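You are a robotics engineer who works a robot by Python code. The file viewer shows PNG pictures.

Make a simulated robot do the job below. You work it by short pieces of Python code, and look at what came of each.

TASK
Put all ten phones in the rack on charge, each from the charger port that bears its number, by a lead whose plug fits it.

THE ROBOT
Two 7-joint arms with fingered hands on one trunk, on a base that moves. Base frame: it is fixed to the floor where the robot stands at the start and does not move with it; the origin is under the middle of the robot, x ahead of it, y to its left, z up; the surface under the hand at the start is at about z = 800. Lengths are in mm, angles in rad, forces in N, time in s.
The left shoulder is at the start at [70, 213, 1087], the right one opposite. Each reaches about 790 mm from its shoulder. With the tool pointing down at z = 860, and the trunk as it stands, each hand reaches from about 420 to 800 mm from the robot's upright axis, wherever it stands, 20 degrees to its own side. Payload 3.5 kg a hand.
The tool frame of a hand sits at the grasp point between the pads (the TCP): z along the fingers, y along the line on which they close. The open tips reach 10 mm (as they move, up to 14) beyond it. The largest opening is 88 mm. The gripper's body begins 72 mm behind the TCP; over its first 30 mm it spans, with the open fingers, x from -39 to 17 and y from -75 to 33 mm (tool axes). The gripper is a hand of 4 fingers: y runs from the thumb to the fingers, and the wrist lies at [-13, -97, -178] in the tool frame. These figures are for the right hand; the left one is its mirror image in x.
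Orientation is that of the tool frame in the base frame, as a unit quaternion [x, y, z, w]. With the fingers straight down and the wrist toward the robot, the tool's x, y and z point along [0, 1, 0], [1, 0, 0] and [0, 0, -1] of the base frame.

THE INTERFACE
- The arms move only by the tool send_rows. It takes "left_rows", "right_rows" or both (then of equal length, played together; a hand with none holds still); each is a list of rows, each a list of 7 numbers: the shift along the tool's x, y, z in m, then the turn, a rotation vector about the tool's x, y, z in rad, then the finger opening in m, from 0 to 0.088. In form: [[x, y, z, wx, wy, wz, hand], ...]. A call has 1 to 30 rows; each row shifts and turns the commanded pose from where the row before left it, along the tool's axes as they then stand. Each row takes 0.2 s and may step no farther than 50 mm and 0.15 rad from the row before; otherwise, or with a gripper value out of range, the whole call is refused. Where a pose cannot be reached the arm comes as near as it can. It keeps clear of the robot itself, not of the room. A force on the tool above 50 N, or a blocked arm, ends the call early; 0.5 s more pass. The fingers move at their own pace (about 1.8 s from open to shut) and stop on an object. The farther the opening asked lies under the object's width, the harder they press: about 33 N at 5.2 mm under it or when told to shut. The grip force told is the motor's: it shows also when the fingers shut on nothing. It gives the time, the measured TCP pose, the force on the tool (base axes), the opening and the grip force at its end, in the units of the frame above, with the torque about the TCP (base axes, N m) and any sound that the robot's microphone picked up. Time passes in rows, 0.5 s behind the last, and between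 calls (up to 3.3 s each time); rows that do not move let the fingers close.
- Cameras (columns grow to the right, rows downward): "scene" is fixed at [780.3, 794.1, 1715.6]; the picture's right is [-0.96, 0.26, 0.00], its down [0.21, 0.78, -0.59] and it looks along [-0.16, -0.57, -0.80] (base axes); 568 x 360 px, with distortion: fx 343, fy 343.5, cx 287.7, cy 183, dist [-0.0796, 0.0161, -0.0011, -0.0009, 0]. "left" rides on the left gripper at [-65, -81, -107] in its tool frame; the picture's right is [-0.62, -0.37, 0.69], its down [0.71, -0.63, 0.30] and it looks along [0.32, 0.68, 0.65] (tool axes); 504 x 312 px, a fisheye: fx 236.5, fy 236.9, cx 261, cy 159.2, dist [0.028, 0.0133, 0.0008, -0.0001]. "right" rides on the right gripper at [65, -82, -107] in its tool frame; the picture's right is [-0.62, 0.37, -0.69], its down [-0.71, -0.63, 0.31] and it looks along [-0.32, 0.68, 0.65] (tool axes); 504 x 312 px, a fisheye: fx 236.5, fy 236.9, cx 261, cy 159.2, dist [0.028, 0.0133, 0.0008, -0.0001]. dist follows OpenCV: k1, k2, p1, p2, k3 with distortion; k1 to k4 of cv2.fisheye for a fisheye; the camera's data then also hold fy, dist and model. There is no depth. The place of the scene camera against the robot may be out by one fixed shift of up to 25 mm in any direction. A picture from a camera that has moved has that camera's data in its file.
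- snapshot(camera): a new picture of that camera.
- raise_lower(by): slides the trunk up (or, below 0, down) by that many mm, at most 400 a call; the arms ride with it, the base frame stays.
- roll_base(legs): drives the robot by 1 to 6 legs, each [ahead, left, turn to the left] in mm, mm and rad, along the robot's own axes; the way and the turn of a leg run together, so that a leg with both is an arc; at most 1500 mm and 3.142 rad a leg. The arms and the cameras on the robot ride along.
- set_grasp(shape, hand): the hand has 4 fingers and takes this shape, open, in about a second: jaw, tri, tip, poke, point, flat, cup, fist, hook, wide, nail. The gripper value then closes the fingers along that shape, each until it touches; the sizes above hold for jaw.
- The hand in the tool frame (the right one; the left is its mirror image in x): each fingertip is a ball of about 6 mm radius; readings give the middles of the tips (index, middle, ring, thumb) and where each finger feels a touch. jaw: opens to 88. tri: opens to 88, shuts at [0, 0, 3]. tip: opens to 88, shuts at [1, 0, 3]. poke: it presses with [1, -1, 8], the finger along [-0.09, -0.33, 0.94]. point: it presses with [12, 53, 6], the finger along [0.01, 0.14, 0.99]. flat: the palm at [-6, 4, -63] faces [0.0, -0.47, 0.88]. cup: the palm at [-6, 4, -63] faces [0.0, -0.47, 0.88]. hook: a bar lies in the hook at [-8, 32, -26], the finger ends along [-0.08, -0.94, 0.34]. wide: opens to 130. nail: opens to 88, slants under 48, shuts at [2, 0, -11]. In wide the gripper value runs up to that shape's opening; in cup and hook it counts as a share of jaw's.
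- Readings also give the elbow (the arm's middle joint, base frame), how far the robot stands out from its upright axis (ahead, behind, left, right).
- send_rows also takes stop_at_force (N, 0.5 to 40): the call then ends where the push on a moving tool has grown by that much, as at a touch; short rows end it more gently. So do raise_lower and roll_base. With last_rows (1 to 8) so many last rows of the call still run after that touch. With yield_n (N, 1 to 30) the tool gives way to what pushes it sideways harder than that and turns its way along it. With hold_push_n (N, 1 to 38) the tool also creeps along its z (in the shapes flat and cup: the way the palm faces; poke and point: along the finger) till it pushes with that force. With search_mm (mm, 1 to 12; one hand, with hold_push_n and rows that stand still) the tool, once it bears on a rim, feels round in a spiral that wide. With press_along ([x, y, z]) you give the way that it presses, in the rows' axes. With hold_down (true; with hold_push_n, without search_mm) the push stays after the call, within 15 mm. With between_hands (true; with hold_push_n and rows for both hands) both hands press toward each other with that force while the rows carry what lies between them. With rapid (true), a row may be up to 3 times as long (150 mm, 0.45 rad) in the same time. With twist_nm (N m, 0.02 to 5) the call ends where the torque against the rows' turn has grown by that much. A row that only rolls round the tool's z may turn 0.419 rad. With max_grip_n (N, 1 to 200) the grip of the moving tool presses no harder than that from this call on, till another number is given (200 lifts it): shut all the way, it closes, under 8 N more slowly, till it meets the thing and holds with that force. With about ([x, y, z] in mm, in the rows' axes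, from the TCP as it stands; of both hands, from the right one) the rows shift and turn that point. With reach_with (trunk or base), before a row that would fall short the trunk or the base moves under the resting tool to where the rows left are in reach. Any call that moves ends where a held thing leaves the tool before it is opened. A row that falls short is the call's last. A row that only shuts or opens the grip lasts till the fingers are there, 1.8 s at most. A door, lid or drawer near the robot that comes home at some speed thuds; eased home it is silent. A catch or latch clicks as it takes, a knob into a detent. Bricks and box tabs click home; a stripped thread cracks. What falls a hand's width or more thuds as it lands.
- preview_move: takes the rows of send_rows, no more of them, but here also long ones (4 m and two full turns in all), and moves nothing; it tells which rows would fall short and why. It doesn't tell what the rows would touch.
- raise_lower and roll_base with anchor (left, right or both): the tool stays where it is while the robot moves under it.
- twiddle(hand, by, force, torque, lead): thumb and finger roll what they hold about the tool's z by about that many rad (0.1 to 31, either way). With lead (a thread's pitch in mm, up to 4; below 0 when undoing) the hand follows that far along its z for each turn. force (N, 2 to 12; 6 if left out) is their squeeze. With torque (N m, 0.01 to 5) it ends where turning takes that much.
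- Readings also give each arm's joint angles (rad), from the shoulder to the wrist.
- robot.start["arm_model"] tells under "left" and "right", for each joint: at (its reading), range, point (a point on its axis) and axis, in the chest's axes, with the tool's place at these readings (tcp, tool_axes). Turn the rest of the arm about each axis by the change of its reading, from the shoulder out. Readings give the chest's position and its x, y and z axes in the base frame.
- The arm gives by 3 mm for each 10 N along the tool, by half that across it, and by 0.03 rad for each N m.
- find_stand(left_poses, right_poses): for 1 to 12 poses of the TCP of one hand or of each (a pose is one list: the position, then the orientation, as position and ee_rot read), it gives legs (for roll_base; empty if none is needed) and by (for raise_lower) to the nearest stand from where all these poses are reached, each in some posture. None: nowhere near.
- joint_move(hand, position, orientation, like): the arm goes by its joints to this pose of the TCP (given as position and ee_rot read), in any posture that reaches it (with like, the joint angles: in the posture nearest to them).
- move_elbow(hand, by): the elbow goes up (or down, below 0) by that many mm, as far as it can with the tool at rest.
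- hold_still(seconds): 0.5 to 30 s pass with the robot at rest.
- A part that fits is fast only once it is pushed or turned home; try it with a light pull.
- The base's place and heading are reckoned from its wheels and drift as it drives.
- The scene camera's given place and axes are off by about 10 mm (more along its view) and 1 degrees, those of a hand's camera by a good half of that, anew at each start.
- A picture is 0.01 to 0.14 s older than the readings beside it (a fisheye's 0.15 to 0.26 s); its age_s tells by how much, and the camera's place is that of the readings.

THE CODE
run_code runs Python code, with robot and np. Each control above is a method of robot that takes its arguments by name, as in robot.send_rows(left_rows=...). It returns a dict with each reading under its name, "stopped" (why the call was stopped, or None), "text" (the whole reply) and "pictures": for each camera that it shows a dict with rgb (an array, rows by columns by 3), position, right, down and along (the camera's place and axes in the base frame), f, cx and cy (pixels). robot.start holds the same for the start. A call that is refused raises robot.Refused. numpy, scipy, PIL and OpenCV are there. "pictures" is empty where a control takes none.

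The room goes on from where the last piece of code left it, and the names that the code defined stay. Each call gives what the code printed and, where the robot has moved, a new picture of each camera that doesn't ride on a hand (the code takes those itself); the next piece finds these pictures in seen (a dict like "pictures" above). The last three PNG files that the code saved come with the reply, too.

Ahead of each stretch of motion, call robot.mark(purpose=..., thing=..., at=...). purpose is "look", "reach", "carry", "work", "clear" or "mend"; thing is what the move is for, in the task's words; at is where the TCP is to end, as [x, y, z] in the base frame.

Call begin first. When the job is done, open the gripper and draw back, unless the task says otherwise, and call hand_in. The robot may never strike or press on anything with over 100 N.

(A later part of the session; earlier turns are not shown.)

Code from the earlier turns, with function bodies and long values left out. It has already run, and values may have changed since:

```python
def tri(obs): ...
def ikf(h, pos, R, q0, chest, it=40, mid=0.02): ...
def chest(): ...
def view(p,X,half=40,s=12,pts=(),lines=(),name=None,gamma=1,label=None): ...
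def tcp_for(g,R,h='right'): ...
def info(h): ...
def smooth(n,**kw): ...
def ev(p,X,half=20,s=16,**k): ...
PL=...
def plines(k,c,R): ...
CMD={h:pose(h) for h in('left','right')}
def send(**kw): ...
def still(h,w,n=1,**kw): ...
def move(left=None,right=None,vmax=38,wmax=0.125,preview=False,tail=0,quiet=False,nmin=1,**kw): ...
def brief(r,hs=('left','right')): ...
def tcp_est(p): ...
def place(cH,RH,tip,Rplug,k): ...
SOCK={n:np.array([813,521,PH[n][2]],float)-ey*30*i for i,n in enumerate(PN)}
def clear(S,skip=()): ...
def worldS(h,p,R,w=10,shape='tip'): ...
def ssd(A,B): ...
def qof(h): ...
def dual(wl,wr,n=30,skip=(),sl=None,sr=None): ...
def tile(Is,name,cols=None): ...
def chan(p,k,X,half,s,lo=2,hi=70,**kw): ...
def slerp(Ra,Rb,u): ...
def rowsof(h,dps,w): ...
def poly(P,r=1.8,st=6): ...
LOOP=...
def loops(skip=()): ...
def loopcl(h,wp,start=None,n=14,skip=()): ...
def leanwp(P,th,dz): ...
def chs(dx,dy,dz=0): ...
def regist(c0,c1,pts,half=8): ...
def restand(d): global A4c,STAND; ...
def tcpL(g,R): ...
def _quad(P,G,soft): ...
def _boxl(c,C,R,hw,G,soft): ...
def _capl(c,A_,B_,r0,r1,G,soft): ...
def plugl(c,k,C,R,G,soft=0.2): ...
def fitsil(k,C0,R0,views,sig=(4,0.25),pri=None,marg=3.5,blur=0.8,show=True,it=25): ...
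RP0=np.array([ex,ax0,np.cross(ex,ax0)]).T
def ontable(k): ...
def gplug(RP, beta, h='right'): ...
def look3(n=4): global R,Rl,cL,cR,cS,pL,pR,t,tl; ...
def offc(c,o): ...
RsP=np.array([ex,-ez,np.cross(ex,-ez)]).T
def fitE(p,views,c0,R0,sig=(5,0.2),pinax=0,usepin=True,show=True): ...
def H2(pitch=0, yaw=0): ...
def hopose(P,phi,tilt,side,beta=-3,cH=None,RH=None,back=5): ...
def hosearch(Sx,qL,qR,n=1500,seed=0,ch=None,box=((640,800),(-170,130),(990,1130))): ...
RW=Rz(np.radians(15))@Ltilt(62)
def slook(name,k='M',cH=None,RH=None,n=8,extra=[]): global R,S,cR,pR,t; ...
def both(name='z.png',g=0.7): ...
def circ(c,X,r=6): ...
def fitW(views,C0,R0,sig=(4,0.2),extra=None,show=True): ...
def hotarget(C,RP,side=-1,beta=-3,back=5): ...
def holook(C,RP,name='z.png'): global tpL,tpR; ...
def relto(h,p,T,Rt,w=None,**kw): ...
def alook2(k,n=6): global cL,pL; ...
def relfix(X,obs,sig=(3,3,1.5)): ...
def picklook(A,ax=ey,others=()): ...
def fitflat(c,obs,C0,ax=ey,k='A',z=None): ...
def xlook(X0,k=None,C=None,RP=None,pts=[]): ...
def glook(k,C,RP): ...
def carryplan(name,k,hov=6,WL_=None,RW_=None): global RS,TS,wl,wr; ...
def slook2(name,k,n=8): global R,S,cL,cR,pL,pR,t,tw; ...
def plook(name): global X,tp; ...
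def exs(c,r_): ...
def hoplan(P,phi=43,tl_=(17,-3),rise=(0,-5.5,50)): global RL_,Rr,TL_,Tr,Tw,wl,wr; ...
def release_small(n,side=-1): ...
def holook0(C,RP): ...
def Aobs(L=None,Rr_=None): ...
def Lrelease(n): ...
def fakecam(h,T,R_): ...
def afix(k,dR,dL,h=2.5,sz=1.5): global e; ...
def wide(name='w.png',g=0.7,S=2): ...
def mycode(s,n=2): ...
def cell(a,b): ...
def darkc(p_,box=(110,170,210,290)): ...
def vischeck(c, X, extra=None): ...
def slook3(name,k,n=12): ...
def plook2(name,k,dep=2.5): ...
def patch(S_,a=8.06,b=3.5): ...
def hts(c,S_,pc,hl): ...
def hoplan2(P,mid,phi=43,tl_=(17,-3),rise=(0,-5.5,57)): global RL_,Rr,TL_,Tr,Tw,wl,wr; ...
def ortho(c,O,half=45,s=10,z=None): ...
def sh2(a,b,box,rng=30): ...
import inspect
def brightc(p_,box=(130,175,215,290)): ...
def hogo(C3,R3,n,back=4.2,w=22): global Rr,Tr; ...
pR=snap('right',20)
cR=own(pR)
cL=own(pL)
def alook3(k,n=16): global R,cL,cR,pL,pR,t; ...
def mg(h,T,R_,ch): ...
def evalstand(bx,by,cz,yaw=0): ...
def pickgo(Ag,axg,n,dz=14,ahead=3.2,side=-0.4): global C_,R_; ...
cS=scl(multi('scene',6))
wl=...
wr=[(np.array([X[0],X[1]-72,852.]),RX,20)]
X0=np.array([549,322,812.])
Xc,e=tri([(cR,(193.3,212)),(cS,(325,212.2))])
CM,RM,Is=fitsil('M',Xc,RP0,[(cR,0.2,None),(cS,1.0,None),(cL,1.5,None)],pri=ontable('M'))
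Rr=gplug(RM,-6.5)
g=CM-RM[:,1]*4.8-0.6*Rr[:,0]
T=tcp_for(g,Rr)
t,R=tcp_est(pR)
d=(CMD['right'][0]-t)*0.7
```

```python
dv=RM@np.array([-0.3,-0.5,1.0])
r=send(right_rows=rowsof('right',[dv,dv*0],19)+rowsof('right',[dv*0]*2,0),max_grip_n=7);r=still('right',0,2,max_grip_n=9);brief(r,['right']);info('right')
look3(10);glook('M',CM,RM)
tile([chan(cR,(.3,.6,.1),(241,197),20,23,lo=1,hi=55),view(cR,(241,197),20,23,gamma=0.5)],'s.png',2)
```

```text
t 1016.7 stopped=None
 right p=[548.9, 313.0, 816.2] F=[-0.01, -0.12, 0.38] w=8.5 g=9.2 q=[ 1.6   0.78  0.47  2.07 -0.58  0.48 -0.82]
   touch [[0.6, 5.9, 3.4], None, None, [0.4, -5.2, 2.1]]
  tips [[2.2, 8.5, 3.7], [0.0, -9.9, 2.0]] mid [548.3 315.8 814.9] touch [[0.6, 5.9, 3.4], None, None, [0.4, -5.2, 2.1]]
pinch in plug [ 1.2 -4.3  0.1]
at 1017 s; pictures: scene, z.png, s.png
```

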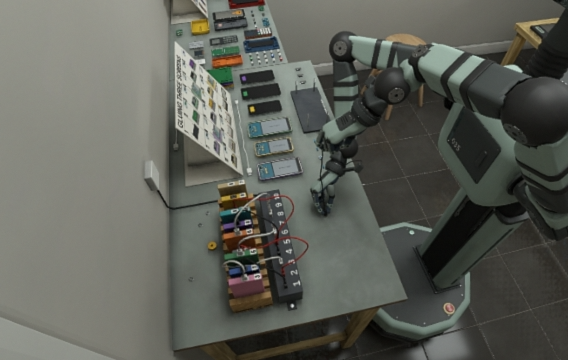

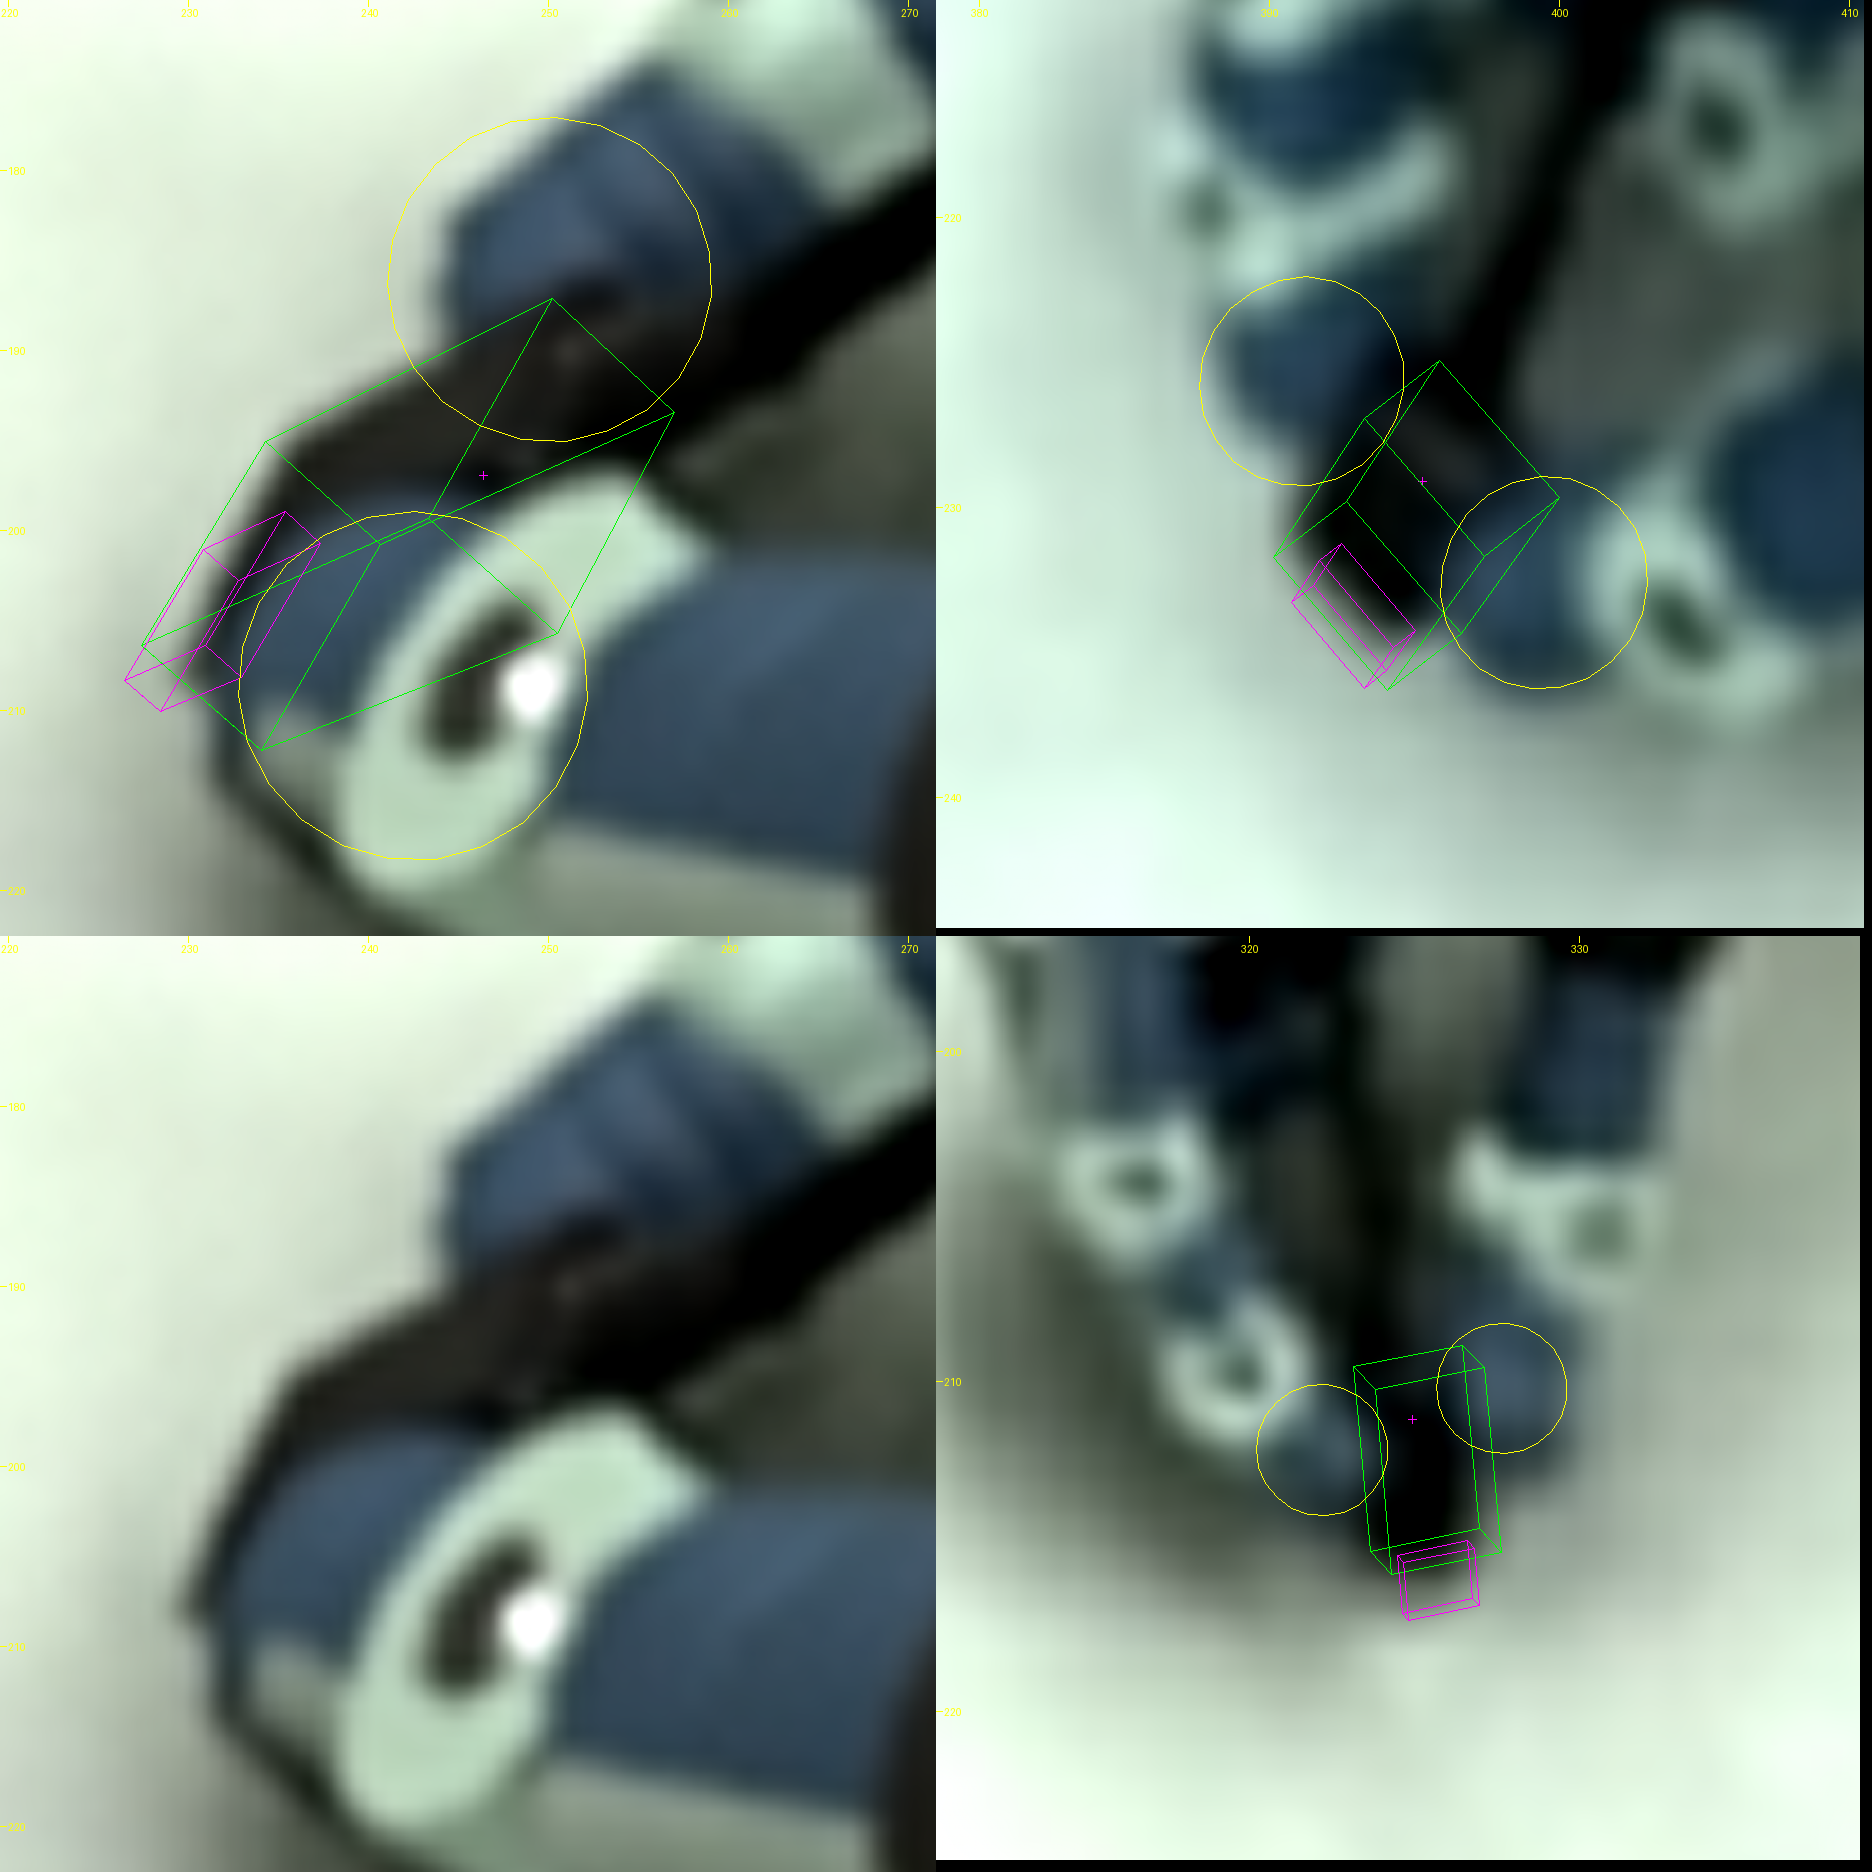

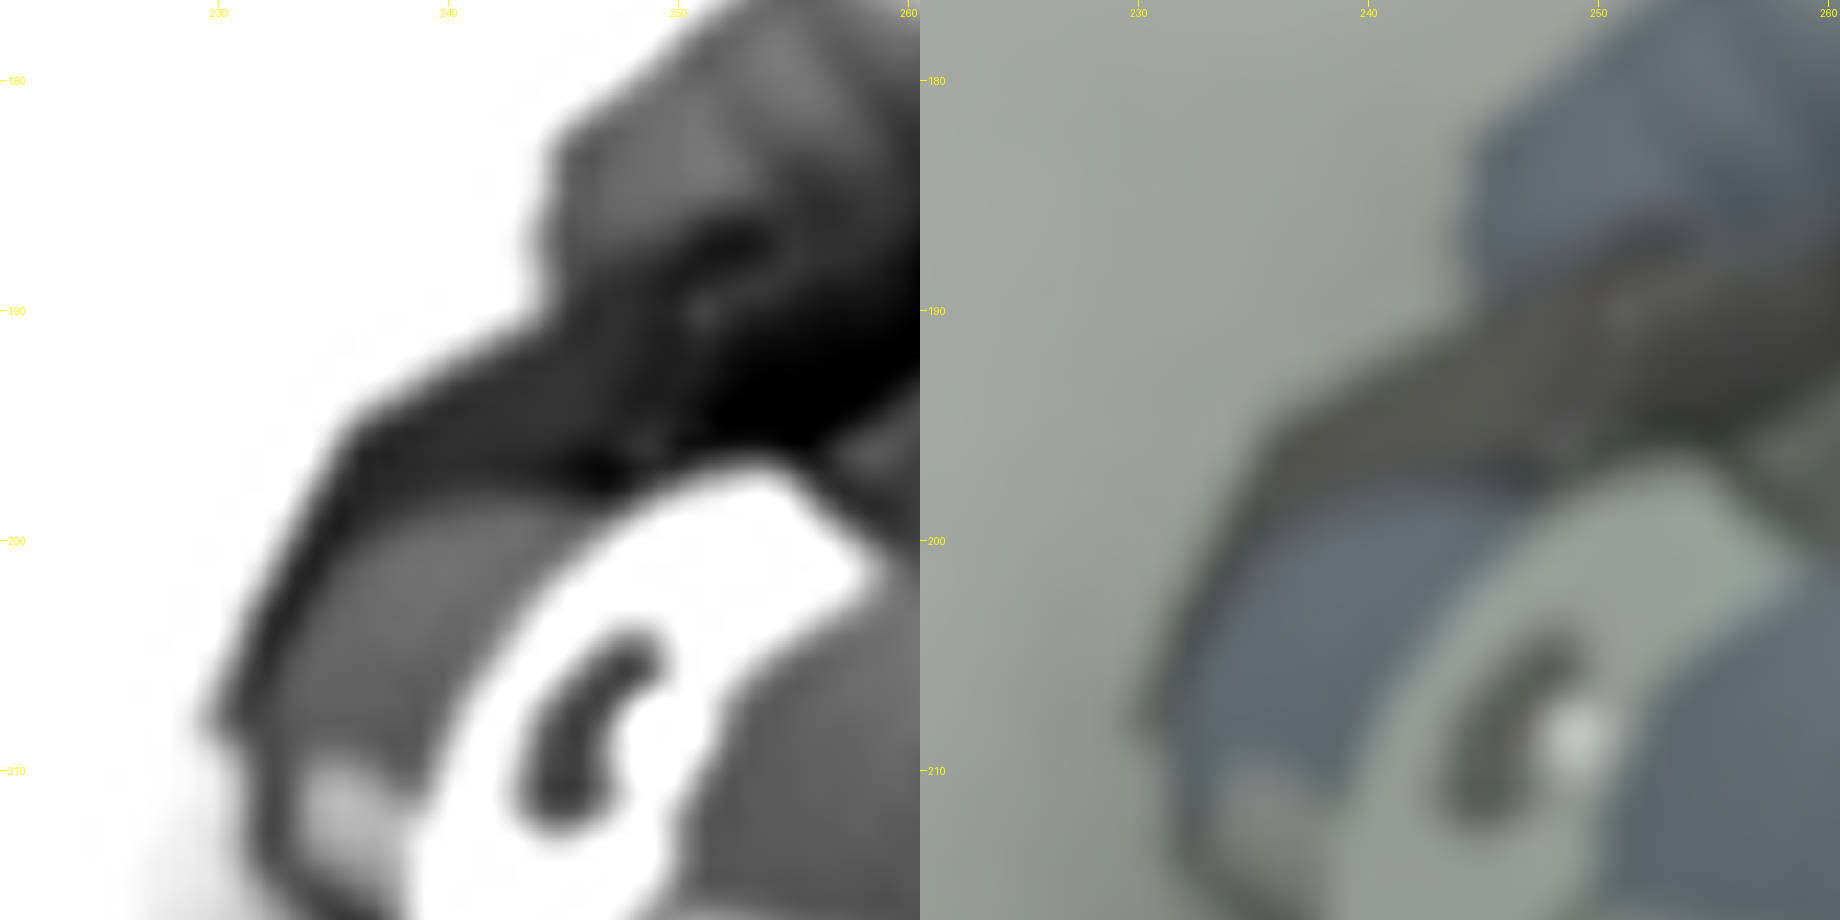

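```python
mx,my,mz=5.2,9.0,3.0
print(PL['M'],PL['C'])
oRm=[((mx,my,mz),(235.8,194.8)),((-mx,my,mz),(230.3,206)),((mx,-my,mz),(252.5,186)),((mx,my,mz),(mx,-my,mz),(244,190.7)),((mx,my,mz),(-mx,my,mz),(232.7,201))]
oLm=[((mx,my,mz),(390.7,230.7)),((-mx,my,mz),(394.8,235))]
t,R=tcp_est(pR)
cM,RMh=fitE(pR,[(cR,0.2,oRm),(cL,0.7,oLm)],R.T@(CM-t),R.T@RM,sig=(3,0.08))
print(cM,RMh)
ls=plines('M',t+R@cM,R@RMh)
tile([view(cR,(241,197),20,23,gamma=0.5,lines=ls),view(cR,(241,197),20,23,gamma=0.5),view(cL,(395,230),16,29,gamma=0.6,lines=ls),view(cL,(395,230),16,29,gamma=0.6)],'z.png',2)
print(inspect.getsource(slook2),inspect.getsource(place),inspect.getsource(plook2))
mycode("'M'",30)
```

```text
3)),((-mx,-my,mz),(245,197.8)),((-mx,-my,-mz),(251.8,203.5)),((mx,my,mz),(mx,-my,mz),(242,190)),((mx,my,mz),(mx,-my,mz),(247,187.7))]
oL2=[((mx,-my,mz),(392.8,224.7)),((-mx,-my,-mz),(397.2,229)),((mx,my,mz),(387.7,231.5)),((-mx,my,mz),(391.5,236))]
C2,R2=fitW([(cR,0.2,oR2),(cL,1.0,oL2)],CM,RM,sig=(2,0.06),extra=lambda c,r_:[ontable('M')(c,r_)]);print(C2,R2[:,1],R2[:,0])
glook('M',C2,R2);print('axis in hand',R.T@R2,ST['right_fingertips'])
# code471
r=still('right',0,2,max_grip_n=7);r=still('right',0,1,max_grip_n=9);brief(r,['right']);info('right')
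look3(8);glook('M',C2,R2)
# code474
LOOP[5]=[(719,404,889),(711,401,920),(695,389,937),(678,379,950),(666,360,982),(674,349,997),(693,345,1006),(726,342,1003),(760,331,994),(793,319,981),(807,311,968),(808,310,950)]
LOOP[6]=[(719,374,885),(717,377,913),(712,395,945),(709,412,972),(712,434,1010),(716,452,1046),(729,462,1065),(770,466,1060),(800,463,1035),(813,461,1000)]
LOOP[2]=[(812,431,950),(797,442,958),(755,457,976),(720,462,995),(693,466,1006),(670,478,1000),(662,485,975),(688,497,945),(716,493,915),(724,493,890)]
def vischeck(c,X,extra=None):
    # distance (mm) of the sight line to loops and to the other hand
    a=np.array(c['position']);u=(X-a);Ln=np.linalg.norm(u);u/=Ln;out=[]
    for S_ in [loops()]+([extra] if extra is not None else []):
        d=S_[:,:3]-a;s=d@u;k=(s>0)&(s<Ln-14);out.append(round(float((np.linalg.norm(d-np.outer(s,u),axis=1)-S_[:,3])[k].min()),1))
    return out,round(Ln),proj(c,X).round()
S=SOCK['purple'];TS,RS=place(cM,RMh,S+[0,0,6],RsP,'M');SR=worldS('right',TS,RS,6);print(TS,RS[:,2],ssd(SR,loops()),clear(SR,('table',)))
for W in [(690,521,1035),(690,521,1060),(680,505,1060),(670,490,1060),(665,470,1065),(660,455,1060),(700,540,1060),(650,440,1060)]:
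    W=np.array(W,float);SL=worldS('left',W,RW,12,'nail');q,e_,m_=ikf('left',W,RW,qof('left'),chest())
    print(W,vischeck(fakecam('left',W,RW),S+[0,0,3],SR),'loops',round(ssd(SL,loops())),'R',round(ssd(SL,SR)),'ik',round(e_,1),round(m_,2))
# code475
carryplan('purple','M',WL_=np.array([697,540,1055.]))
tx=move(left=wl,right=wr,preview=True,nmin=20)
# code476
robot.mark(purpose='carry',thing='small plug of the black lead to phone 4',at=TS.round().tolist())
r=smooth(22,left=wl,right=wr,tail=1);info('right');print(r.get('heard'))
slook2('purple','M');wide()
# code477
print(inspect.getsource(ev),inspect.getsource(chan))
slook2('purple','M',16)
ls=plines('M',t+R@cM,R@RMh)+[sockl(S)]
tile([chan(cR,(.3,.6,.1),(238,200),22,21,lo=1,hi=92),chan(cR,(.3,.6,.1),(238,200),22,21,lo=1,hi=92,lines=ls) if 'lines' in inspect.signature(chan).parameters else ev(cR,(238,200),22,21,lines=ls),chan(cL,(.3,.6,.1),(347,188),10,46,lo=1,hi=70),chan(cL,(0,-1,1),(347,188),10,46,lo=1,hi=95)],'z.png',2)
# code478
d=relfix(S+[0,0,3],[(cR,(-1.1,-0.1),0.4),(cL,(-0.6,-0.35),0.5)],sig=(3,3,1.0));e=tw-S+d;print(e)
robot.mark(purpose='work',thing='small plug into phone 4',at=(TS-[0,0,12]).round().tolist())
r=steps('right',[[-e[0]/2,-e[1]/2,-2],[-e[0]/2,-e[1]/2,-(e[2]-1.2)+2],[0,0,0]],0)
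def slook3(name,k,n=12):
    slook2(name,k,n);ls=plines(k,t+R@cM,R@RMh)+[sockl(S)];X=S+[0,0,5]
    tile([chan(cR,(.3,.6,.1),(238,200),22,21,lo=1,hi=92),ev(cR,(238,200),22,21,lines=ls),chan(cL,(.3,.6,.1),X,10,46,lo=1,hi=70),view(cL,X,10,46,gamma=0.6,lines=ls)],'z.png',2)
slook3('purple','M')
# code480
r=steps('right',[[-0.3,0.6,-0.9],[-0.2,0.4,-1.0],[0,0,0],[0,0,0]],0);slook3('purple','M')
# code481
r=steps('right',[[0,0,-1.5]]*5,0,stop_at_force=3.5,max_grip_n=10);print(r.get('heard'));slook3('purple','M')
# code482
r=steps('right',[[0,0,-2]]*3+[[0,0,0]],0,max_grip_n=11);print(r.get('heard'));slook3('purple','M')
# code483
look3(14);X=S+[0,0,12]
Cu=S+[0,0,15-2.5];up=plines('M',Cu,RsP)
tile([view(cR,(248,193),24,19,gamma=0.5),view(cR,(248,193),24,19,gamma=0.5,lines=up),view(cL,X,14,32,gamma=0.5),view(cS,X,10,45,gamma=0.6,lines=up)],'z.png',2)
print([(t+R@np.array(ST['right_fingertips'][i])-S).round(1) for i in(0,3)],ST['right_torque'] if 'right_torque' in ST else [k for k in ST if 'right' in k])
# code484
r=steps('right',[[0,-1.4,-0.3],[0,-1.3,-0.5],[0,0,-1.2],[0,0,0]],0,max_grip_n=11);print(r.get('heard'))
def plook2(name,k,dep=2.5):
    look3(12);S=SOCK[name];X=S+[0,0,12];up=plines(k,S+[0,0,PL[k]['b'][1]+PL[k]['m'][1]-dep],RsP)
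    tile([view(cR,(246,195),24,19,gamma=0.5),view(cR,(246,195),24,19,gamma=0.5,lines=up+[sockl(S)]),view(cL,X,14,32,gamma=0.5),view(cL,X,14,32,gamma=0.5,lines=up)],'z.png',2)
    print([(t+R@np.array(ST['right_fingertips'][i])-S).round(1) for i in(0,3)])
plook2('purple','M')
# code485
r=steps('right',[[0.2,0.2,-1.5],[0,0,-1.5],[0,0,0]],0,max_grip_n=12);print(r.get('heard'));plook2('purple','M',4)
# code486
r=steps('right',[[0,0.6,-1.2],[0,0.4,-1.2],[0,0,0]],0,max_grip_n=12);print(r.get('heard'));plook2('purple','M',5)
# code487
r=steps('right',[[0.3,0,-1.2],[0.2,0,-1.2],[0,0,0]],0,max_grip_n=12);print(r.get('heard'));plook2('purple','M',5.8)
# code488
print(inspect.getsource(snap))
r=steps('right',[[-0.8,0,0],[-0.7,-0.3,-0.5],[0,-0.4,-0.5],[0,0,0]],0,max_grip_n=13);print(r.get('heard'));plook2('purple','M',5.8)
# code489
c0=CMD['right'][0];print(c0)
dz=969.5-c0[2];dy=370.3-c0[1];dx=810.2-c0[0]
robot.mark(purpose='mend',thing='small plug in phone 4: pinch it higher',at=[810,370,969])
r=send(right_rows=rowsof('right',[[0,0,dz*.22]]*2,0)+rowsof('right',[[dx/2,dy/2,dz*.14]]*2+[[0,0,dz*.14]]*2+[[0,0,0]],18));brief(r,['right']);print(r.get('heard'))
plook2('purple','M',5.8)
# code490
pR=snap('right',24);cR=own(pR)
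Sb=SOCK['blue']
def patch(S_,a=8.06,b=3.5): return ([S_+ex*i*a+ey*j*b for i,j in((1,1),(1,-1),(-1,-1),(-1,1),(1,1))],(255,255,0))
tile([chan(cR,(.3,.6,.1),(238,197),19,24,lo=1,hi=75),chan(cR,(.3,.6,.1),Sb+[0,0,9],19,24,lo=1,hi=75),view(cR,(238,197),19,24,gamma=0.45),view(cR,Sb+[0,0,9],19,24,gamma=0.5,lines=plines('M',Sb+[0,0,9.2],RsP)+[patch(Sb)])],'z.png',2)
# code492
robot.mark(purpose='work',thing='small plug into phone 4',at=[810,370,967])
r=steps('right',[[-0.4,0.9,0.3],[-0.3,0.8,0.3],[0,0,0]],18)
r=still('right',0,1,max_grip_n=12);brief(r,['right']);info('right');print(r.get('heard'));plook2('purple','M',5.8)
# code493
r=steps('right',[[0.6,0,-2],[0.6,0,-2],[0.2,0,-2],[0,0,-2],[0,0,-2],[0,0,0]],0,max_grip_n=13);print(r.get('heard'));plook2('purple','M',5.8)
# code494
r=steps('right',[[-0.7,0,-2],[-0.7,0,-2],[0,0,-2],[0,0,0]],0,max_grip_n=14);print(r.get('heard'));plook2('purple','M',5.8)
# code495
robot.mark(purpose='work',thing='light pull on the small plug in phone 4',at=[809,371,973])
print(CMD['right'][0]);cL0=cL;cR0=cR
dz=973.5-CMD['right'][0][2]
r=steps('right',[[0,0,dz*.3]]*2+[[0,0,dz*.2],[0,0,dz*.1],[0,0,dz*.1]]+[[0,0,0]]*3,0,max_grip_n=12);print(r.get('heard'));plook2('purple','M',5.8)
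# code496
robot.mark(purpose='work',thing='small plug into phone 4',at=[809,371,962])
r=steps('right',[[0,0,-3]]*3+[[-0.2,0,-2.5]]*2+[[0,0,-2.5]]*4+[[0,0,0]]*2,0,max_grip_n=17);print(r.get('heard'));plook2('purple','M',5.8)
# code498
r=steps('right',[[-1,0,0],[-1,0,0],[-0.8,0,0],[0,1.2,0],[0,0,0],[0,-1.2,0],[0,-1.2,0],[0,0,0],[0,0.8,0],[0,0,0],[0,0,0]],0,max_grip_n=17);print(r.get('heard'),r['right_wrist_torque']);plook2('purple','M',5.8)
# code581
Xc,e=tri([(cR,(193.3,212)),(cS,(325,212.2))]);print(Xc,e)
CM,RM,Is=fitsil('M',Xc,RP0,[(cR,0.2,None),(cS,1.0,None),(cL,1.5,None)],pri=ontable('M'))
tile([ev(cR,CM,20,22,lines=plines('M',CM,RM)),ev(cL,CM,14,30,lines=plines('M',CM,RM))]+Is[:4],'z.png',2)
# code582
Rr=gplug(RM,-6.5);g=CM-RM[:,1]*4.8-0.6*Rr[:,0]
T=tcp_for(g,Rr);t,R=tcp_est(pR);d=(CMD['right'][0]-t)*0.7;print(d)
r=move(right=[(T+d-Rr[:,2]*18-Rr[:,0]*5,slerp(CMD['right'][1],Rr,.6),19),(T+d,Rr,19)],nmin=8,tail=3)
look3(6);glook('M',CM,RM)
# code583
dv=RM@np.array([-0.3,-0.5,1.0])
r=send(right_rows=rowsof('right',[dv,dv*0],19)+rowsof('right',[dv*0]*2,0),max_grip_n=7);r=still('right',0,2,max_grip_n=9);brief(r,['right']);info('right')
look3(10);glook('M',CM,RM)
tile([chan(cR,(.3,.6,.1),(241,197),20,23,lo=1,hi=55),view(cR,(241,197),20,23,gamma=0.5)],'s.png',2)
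at 1017 s; pictures: z.png
```

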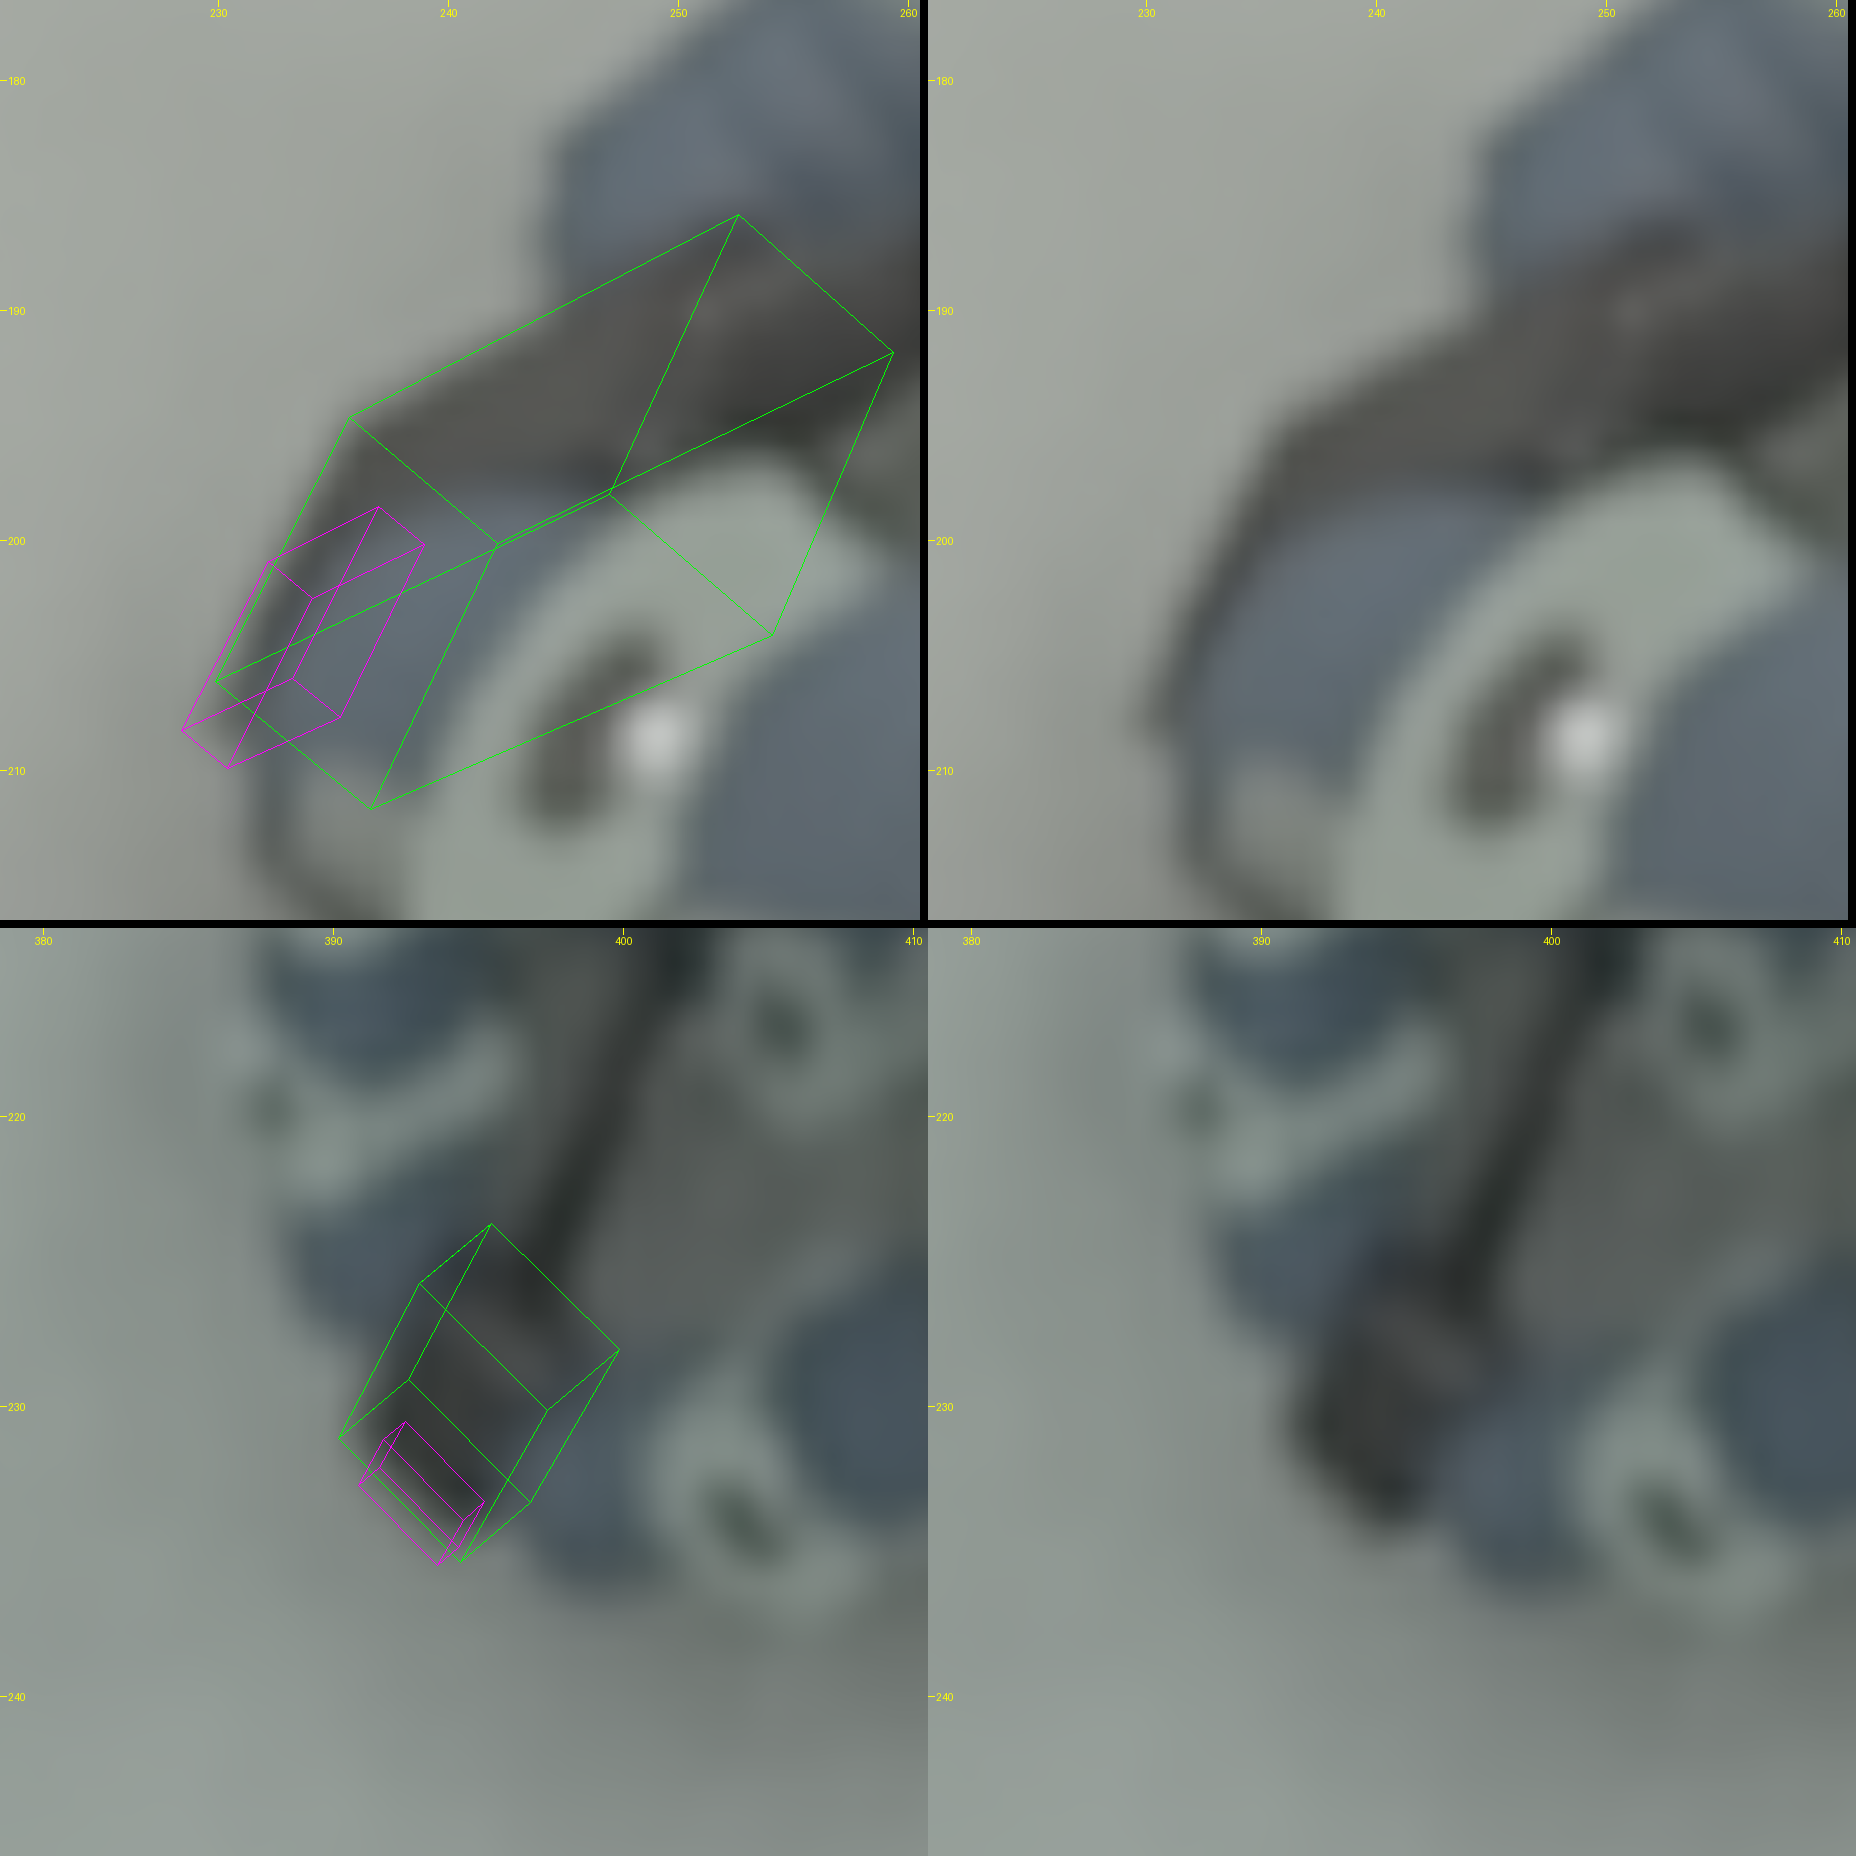

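```python
print(cM,'\n',RMh)
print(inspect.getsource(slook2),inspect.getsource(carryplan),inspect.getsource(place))
S=SOCK['yellow'];TS,RS=place(cM,RMh,S+[0,0,6],RsP,'M');SR=worldS('right',TS,RS,6);print(TS,RS[:,2],{k:round(ssd(SR,poly(v))) for k,v in LOOP.items()},clear(SR,('table',)))
print('R cam',vischeck(fakecam('right',TS,RS),S+[0,0,3]),fakecam('right',TS,RS)['position'])
print(ikf('right',TS,RS,qof('right'),chest()))
for d_ in [(-118,155,90),(-118,155,110),(-118,155,130),(-130,140,110),(-140,130,110),(-150,120,110),(-160,110,90),(-170,100,70),(-100,160,130),(-150,150,100),(-170,130,80)]:
    W=S+np.array(d_,float);SL=worldS('left',W,RW,12,'nail');q,e_,m_=ikf('left',W,RW,qof('left'),chest());c=fakecam('left',W,RW)
    print(d_,vischeck(c,S+[0,0,3],SR),(c['position']-S).round(),'loops',round(ssd(SL,loops())),'R',round(ssd(SL,SR)),'ik',round(e_,1),round(m_,2),round(np.linalg.norm(W-S)))
print(RW,{k:v.round(1) for k,v in SOCK.items()})
```

```text
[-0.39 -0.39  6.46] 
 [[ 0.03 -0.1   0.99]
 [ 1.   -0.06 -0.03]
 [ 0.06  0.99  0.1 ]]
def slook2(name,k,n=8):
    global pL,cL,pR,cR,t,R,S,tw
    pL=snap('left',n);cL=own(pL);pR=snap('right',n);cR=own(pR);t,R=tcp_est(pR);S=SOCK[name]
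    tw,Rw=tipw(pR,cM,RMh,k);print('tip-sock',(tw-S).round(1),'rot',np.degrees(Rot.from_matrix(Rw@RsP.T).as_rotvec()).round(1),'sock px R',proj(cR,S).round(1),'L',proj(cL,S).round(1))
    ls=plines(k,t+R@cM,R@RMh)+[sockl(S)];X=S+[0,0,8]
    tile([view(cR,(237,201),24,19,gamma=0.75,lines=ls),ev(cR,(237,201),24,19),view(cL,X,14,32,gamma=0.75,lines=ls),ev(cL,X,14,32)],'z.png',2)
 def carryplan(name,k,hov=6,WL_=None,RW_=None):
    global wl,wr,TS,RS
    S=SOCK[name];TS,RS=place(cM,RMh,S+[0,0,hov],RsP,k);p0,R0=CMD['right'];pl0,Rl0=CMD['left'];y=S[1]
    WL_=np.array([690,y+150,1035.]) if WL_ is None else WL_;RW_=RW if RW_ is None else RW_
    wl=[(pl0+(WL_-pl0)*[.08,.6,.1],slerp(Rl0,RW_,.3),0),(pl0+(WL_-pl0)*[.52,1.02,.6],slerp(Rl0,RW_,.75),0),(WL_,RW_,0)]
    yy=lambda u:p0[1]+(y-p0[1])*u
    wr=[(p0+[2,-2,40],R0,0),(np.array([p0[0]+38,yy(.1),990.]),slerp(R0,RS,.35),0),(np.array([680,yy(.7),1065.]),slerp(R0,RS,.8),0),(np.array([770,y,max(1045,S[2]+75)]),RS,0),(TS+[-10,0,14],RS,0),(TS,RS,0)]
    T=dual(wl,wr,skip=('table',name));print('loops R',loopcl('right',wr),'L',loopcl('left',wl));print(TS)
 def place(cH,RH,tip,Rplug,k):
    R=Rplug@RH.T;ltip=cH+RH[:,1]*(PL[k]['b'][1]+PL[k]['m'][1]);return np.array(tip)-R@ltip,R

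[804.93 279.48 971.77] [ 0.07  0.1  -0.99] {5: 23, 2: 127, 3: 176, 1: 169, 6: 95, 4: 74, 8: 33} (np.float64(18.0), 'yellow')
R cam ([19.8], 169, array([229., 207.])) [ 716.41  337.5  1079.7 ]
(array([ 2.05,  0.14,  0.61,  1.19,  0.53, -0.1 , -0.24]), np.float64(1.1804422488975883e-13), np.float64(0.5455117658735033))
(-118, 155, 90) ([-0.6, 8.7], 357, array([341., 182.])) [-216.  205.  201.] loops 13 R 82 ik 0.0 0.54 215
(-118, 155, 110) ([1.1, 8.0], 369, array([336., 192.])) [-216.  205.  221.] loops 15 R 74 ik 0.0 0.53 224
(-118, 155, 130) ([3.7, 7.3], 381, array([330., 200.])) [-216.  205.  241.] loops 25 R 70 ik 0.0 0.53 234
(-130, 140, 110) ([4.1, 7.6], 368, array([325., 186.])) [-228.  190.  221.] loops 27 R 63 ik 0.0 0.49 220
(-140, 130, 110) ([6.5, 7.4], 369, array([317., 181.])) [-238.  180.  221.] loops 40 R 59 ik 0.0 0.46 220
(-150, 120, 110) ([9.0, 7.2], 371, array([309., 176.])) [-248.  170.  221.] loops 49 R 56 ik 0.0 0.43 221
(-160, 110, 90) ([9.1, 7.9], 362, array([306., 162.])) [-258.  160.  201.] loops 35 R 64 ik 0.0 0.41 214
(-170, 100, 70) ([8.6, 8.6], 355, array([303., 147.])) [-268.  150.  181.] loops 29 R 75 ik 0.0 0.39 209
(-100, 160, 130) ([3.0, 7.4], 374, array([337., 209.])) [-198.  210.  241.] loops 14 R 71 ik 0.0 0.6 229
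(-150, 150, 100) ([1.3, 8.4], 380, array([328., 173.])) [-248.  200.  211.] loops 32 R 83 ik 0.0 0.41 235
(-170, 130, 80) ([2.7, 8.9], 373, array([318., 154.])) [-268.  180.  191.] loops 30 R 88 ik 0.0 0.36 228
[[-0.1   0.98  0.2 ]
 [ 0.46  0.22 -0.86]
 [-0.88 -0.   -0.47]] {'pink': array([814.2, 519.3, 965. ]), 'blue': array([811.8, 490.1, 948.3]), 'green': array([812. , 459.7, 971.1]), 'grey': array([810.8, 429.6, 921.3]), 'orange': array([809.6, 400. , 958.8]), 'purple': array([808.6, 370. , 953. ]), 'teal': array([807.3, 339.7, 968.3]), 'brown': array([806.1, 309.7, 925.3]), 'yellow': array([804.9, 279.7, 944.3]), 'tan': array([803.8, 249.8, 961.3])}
at 1017 s; pictures: none, as the robot has not moved
```

```python
WL_=S+np.array([-158,102,88.]);p0,R0=CMD['right'];pl0,Rl0=CMD['left']
wl=[(np.array([562,365,1108.]),slerp(Rl0,RW,.3),0),(np.array([600,392,1080.]),slerp(Rl0,RW,.75),0),(WL_,RW,0)]
wr=[(p0+[2,-3,40],R0,0),(np.array([585,275,965.]),slerp(R0,RS,.35),0),(np.array([680,255,1030.]),slerp(R0,RS,.8),0),(np.array([770,268,1035.]),RS,0),(TS+[-3,-1,25],RS,0),(TS,RS,0)]
T=dual(wl,wr,skip=('table','yellow'));print('loops R',loopcl('right',wr,n=20),'L',loopcl('left',wl));print(TS,WL_)
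SL=worldS('left',WL_,RW,12,'nail');print(vischeck(fakecam('left',WL_,RW),S+[0,0,3],SR))
tx=move(left=wl,right=wr,preview=True,nmin=20)
```

```text
mutual 61 at 30; dist [293. 250. 215. 187. 164. 158. 165. 182. 196. 200. 198.]
  left clear 127.4 ('green', 1.0) ikerr 0.0 margin 0.29 [1.84 0.67 1.11 2.09 0.17 0.65 0.07]
  right clear 19.3 ('tan', 1.0) ikerr 0.0 margin 0.23 [ 2.08  0.09  0.5   1.21  0.44 -0.13 -0.15]
loops R [138, 134, 131, 122, 111, 102, 97, 95, 87, 82, 78, 78, 81, 75, 69, 63, 57, 43, 28, 23] L [151, 148, 146, 144, 142, 134, 127, 121, 114, 108, 99, 79, 57, 35]
[804.93 279.48 971.77] [ 646.94  381.74 1032.3 ]
([10.7, 7.7], 356, array([302., 161.]))
20 every row is in reach
left fingertips at the last pose, as now bent (base frame): [[659.0, 392.0, 1040.0], [636.0, 426.0, 1050.0], [631.0, 437.0, 1041.0], [634.0, 388.0, 1041.0]]
right fingertips at the last pose, as now bent (base frame): [[814.0, 281.0, 970.0], [799.0, 268.0, 1020.0], [796.0, 253.0, 1024.0], [795.0, 280.0, 969.0]]
at 1017 s; pictures: scene
```

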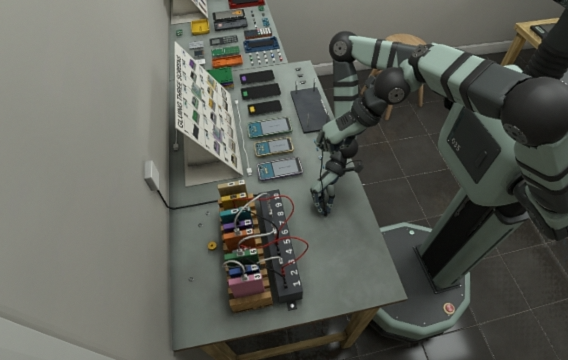

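```python
wl=[(np.array([560,385,1110.]),slerp(Rl0,RW,.3),0),(np.array([596,425,1088.]),slerp(Rl0,RW,.75),0),(WL_,RW,0)]
T=dual(wl,wr,skip=('table','yellow'));print('L',loopcl('left',wl))
robot.mark(purpose='carry',thing='small plug of the black lead to phone 9',at=TS.round().tolist())
r=smooth(22,left=wl,right=wr,tail=3);info('right');print(r.get('heard'))
slook2('yellow','M',12);wide()
```

```text
mutual 61 at 30; dist [293. 252. 220. 198. 181. 181. 192. 210. 214. 208. 198.]
  left clear 127.4 ('green', 1.0) ikerr 0.0 margin 0.24 [1.83 0.68 1.12 2.09 0.18 0.65 0.06]
  right clear 19.3 ('tan', 1.0) ikerr 0.0 margin 0.23 [ 2.08  0.09  0.5   1.21  0.44 -0.13 -0.15]
L [151, 148, 147, 147, 147, 142, 137, 132, 122, 112, 97, 77, 57, 35]
t 1022.6 stopped=None
 left p=[648.2, 380.8, 1032.9] F=[-0.12, 0.12, -0.11] w=12.8 g=7.4 q=[1.83 0.67 1.13 2.1  0.19 0.67 0.07]
   touch [[-1.4, 8.9, -7.1], None, None, [-1.1, -8.1, -10.2]]
 right p=[805.7, 280.6, 971.9] F=[0.21, -0.18, -0.24] w=8.2 g=8.8 q=[ 2.1   0.1   0.49  1.24  0.43 -0.12 -0.14]
   touch [[1.9, 5.9, 3.5], None, None, [2.6, -5.4, 2.1]]
  err left [ 1.3 -0.9  0.6] [-0.  -0.1 -0. ]
  err right [0.8 1.1 0.1] [0.  0.  0.1]
  tips [[2.2, 8.5, 3.7], [1.9, -8.9, 1.9]] mid [805.8 282.9 969.3] touch [[1.9, 5.9, 3.5], None, None, [2.6, -5.4, 2.1]]
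None
tip-sock [0.4 1.1 6.6] rot [-0.   0.1  0. ] sock px R [227.  209.2] L [301.  163.7]
at 1023 s; pictures: scene, z.png, w.png
```

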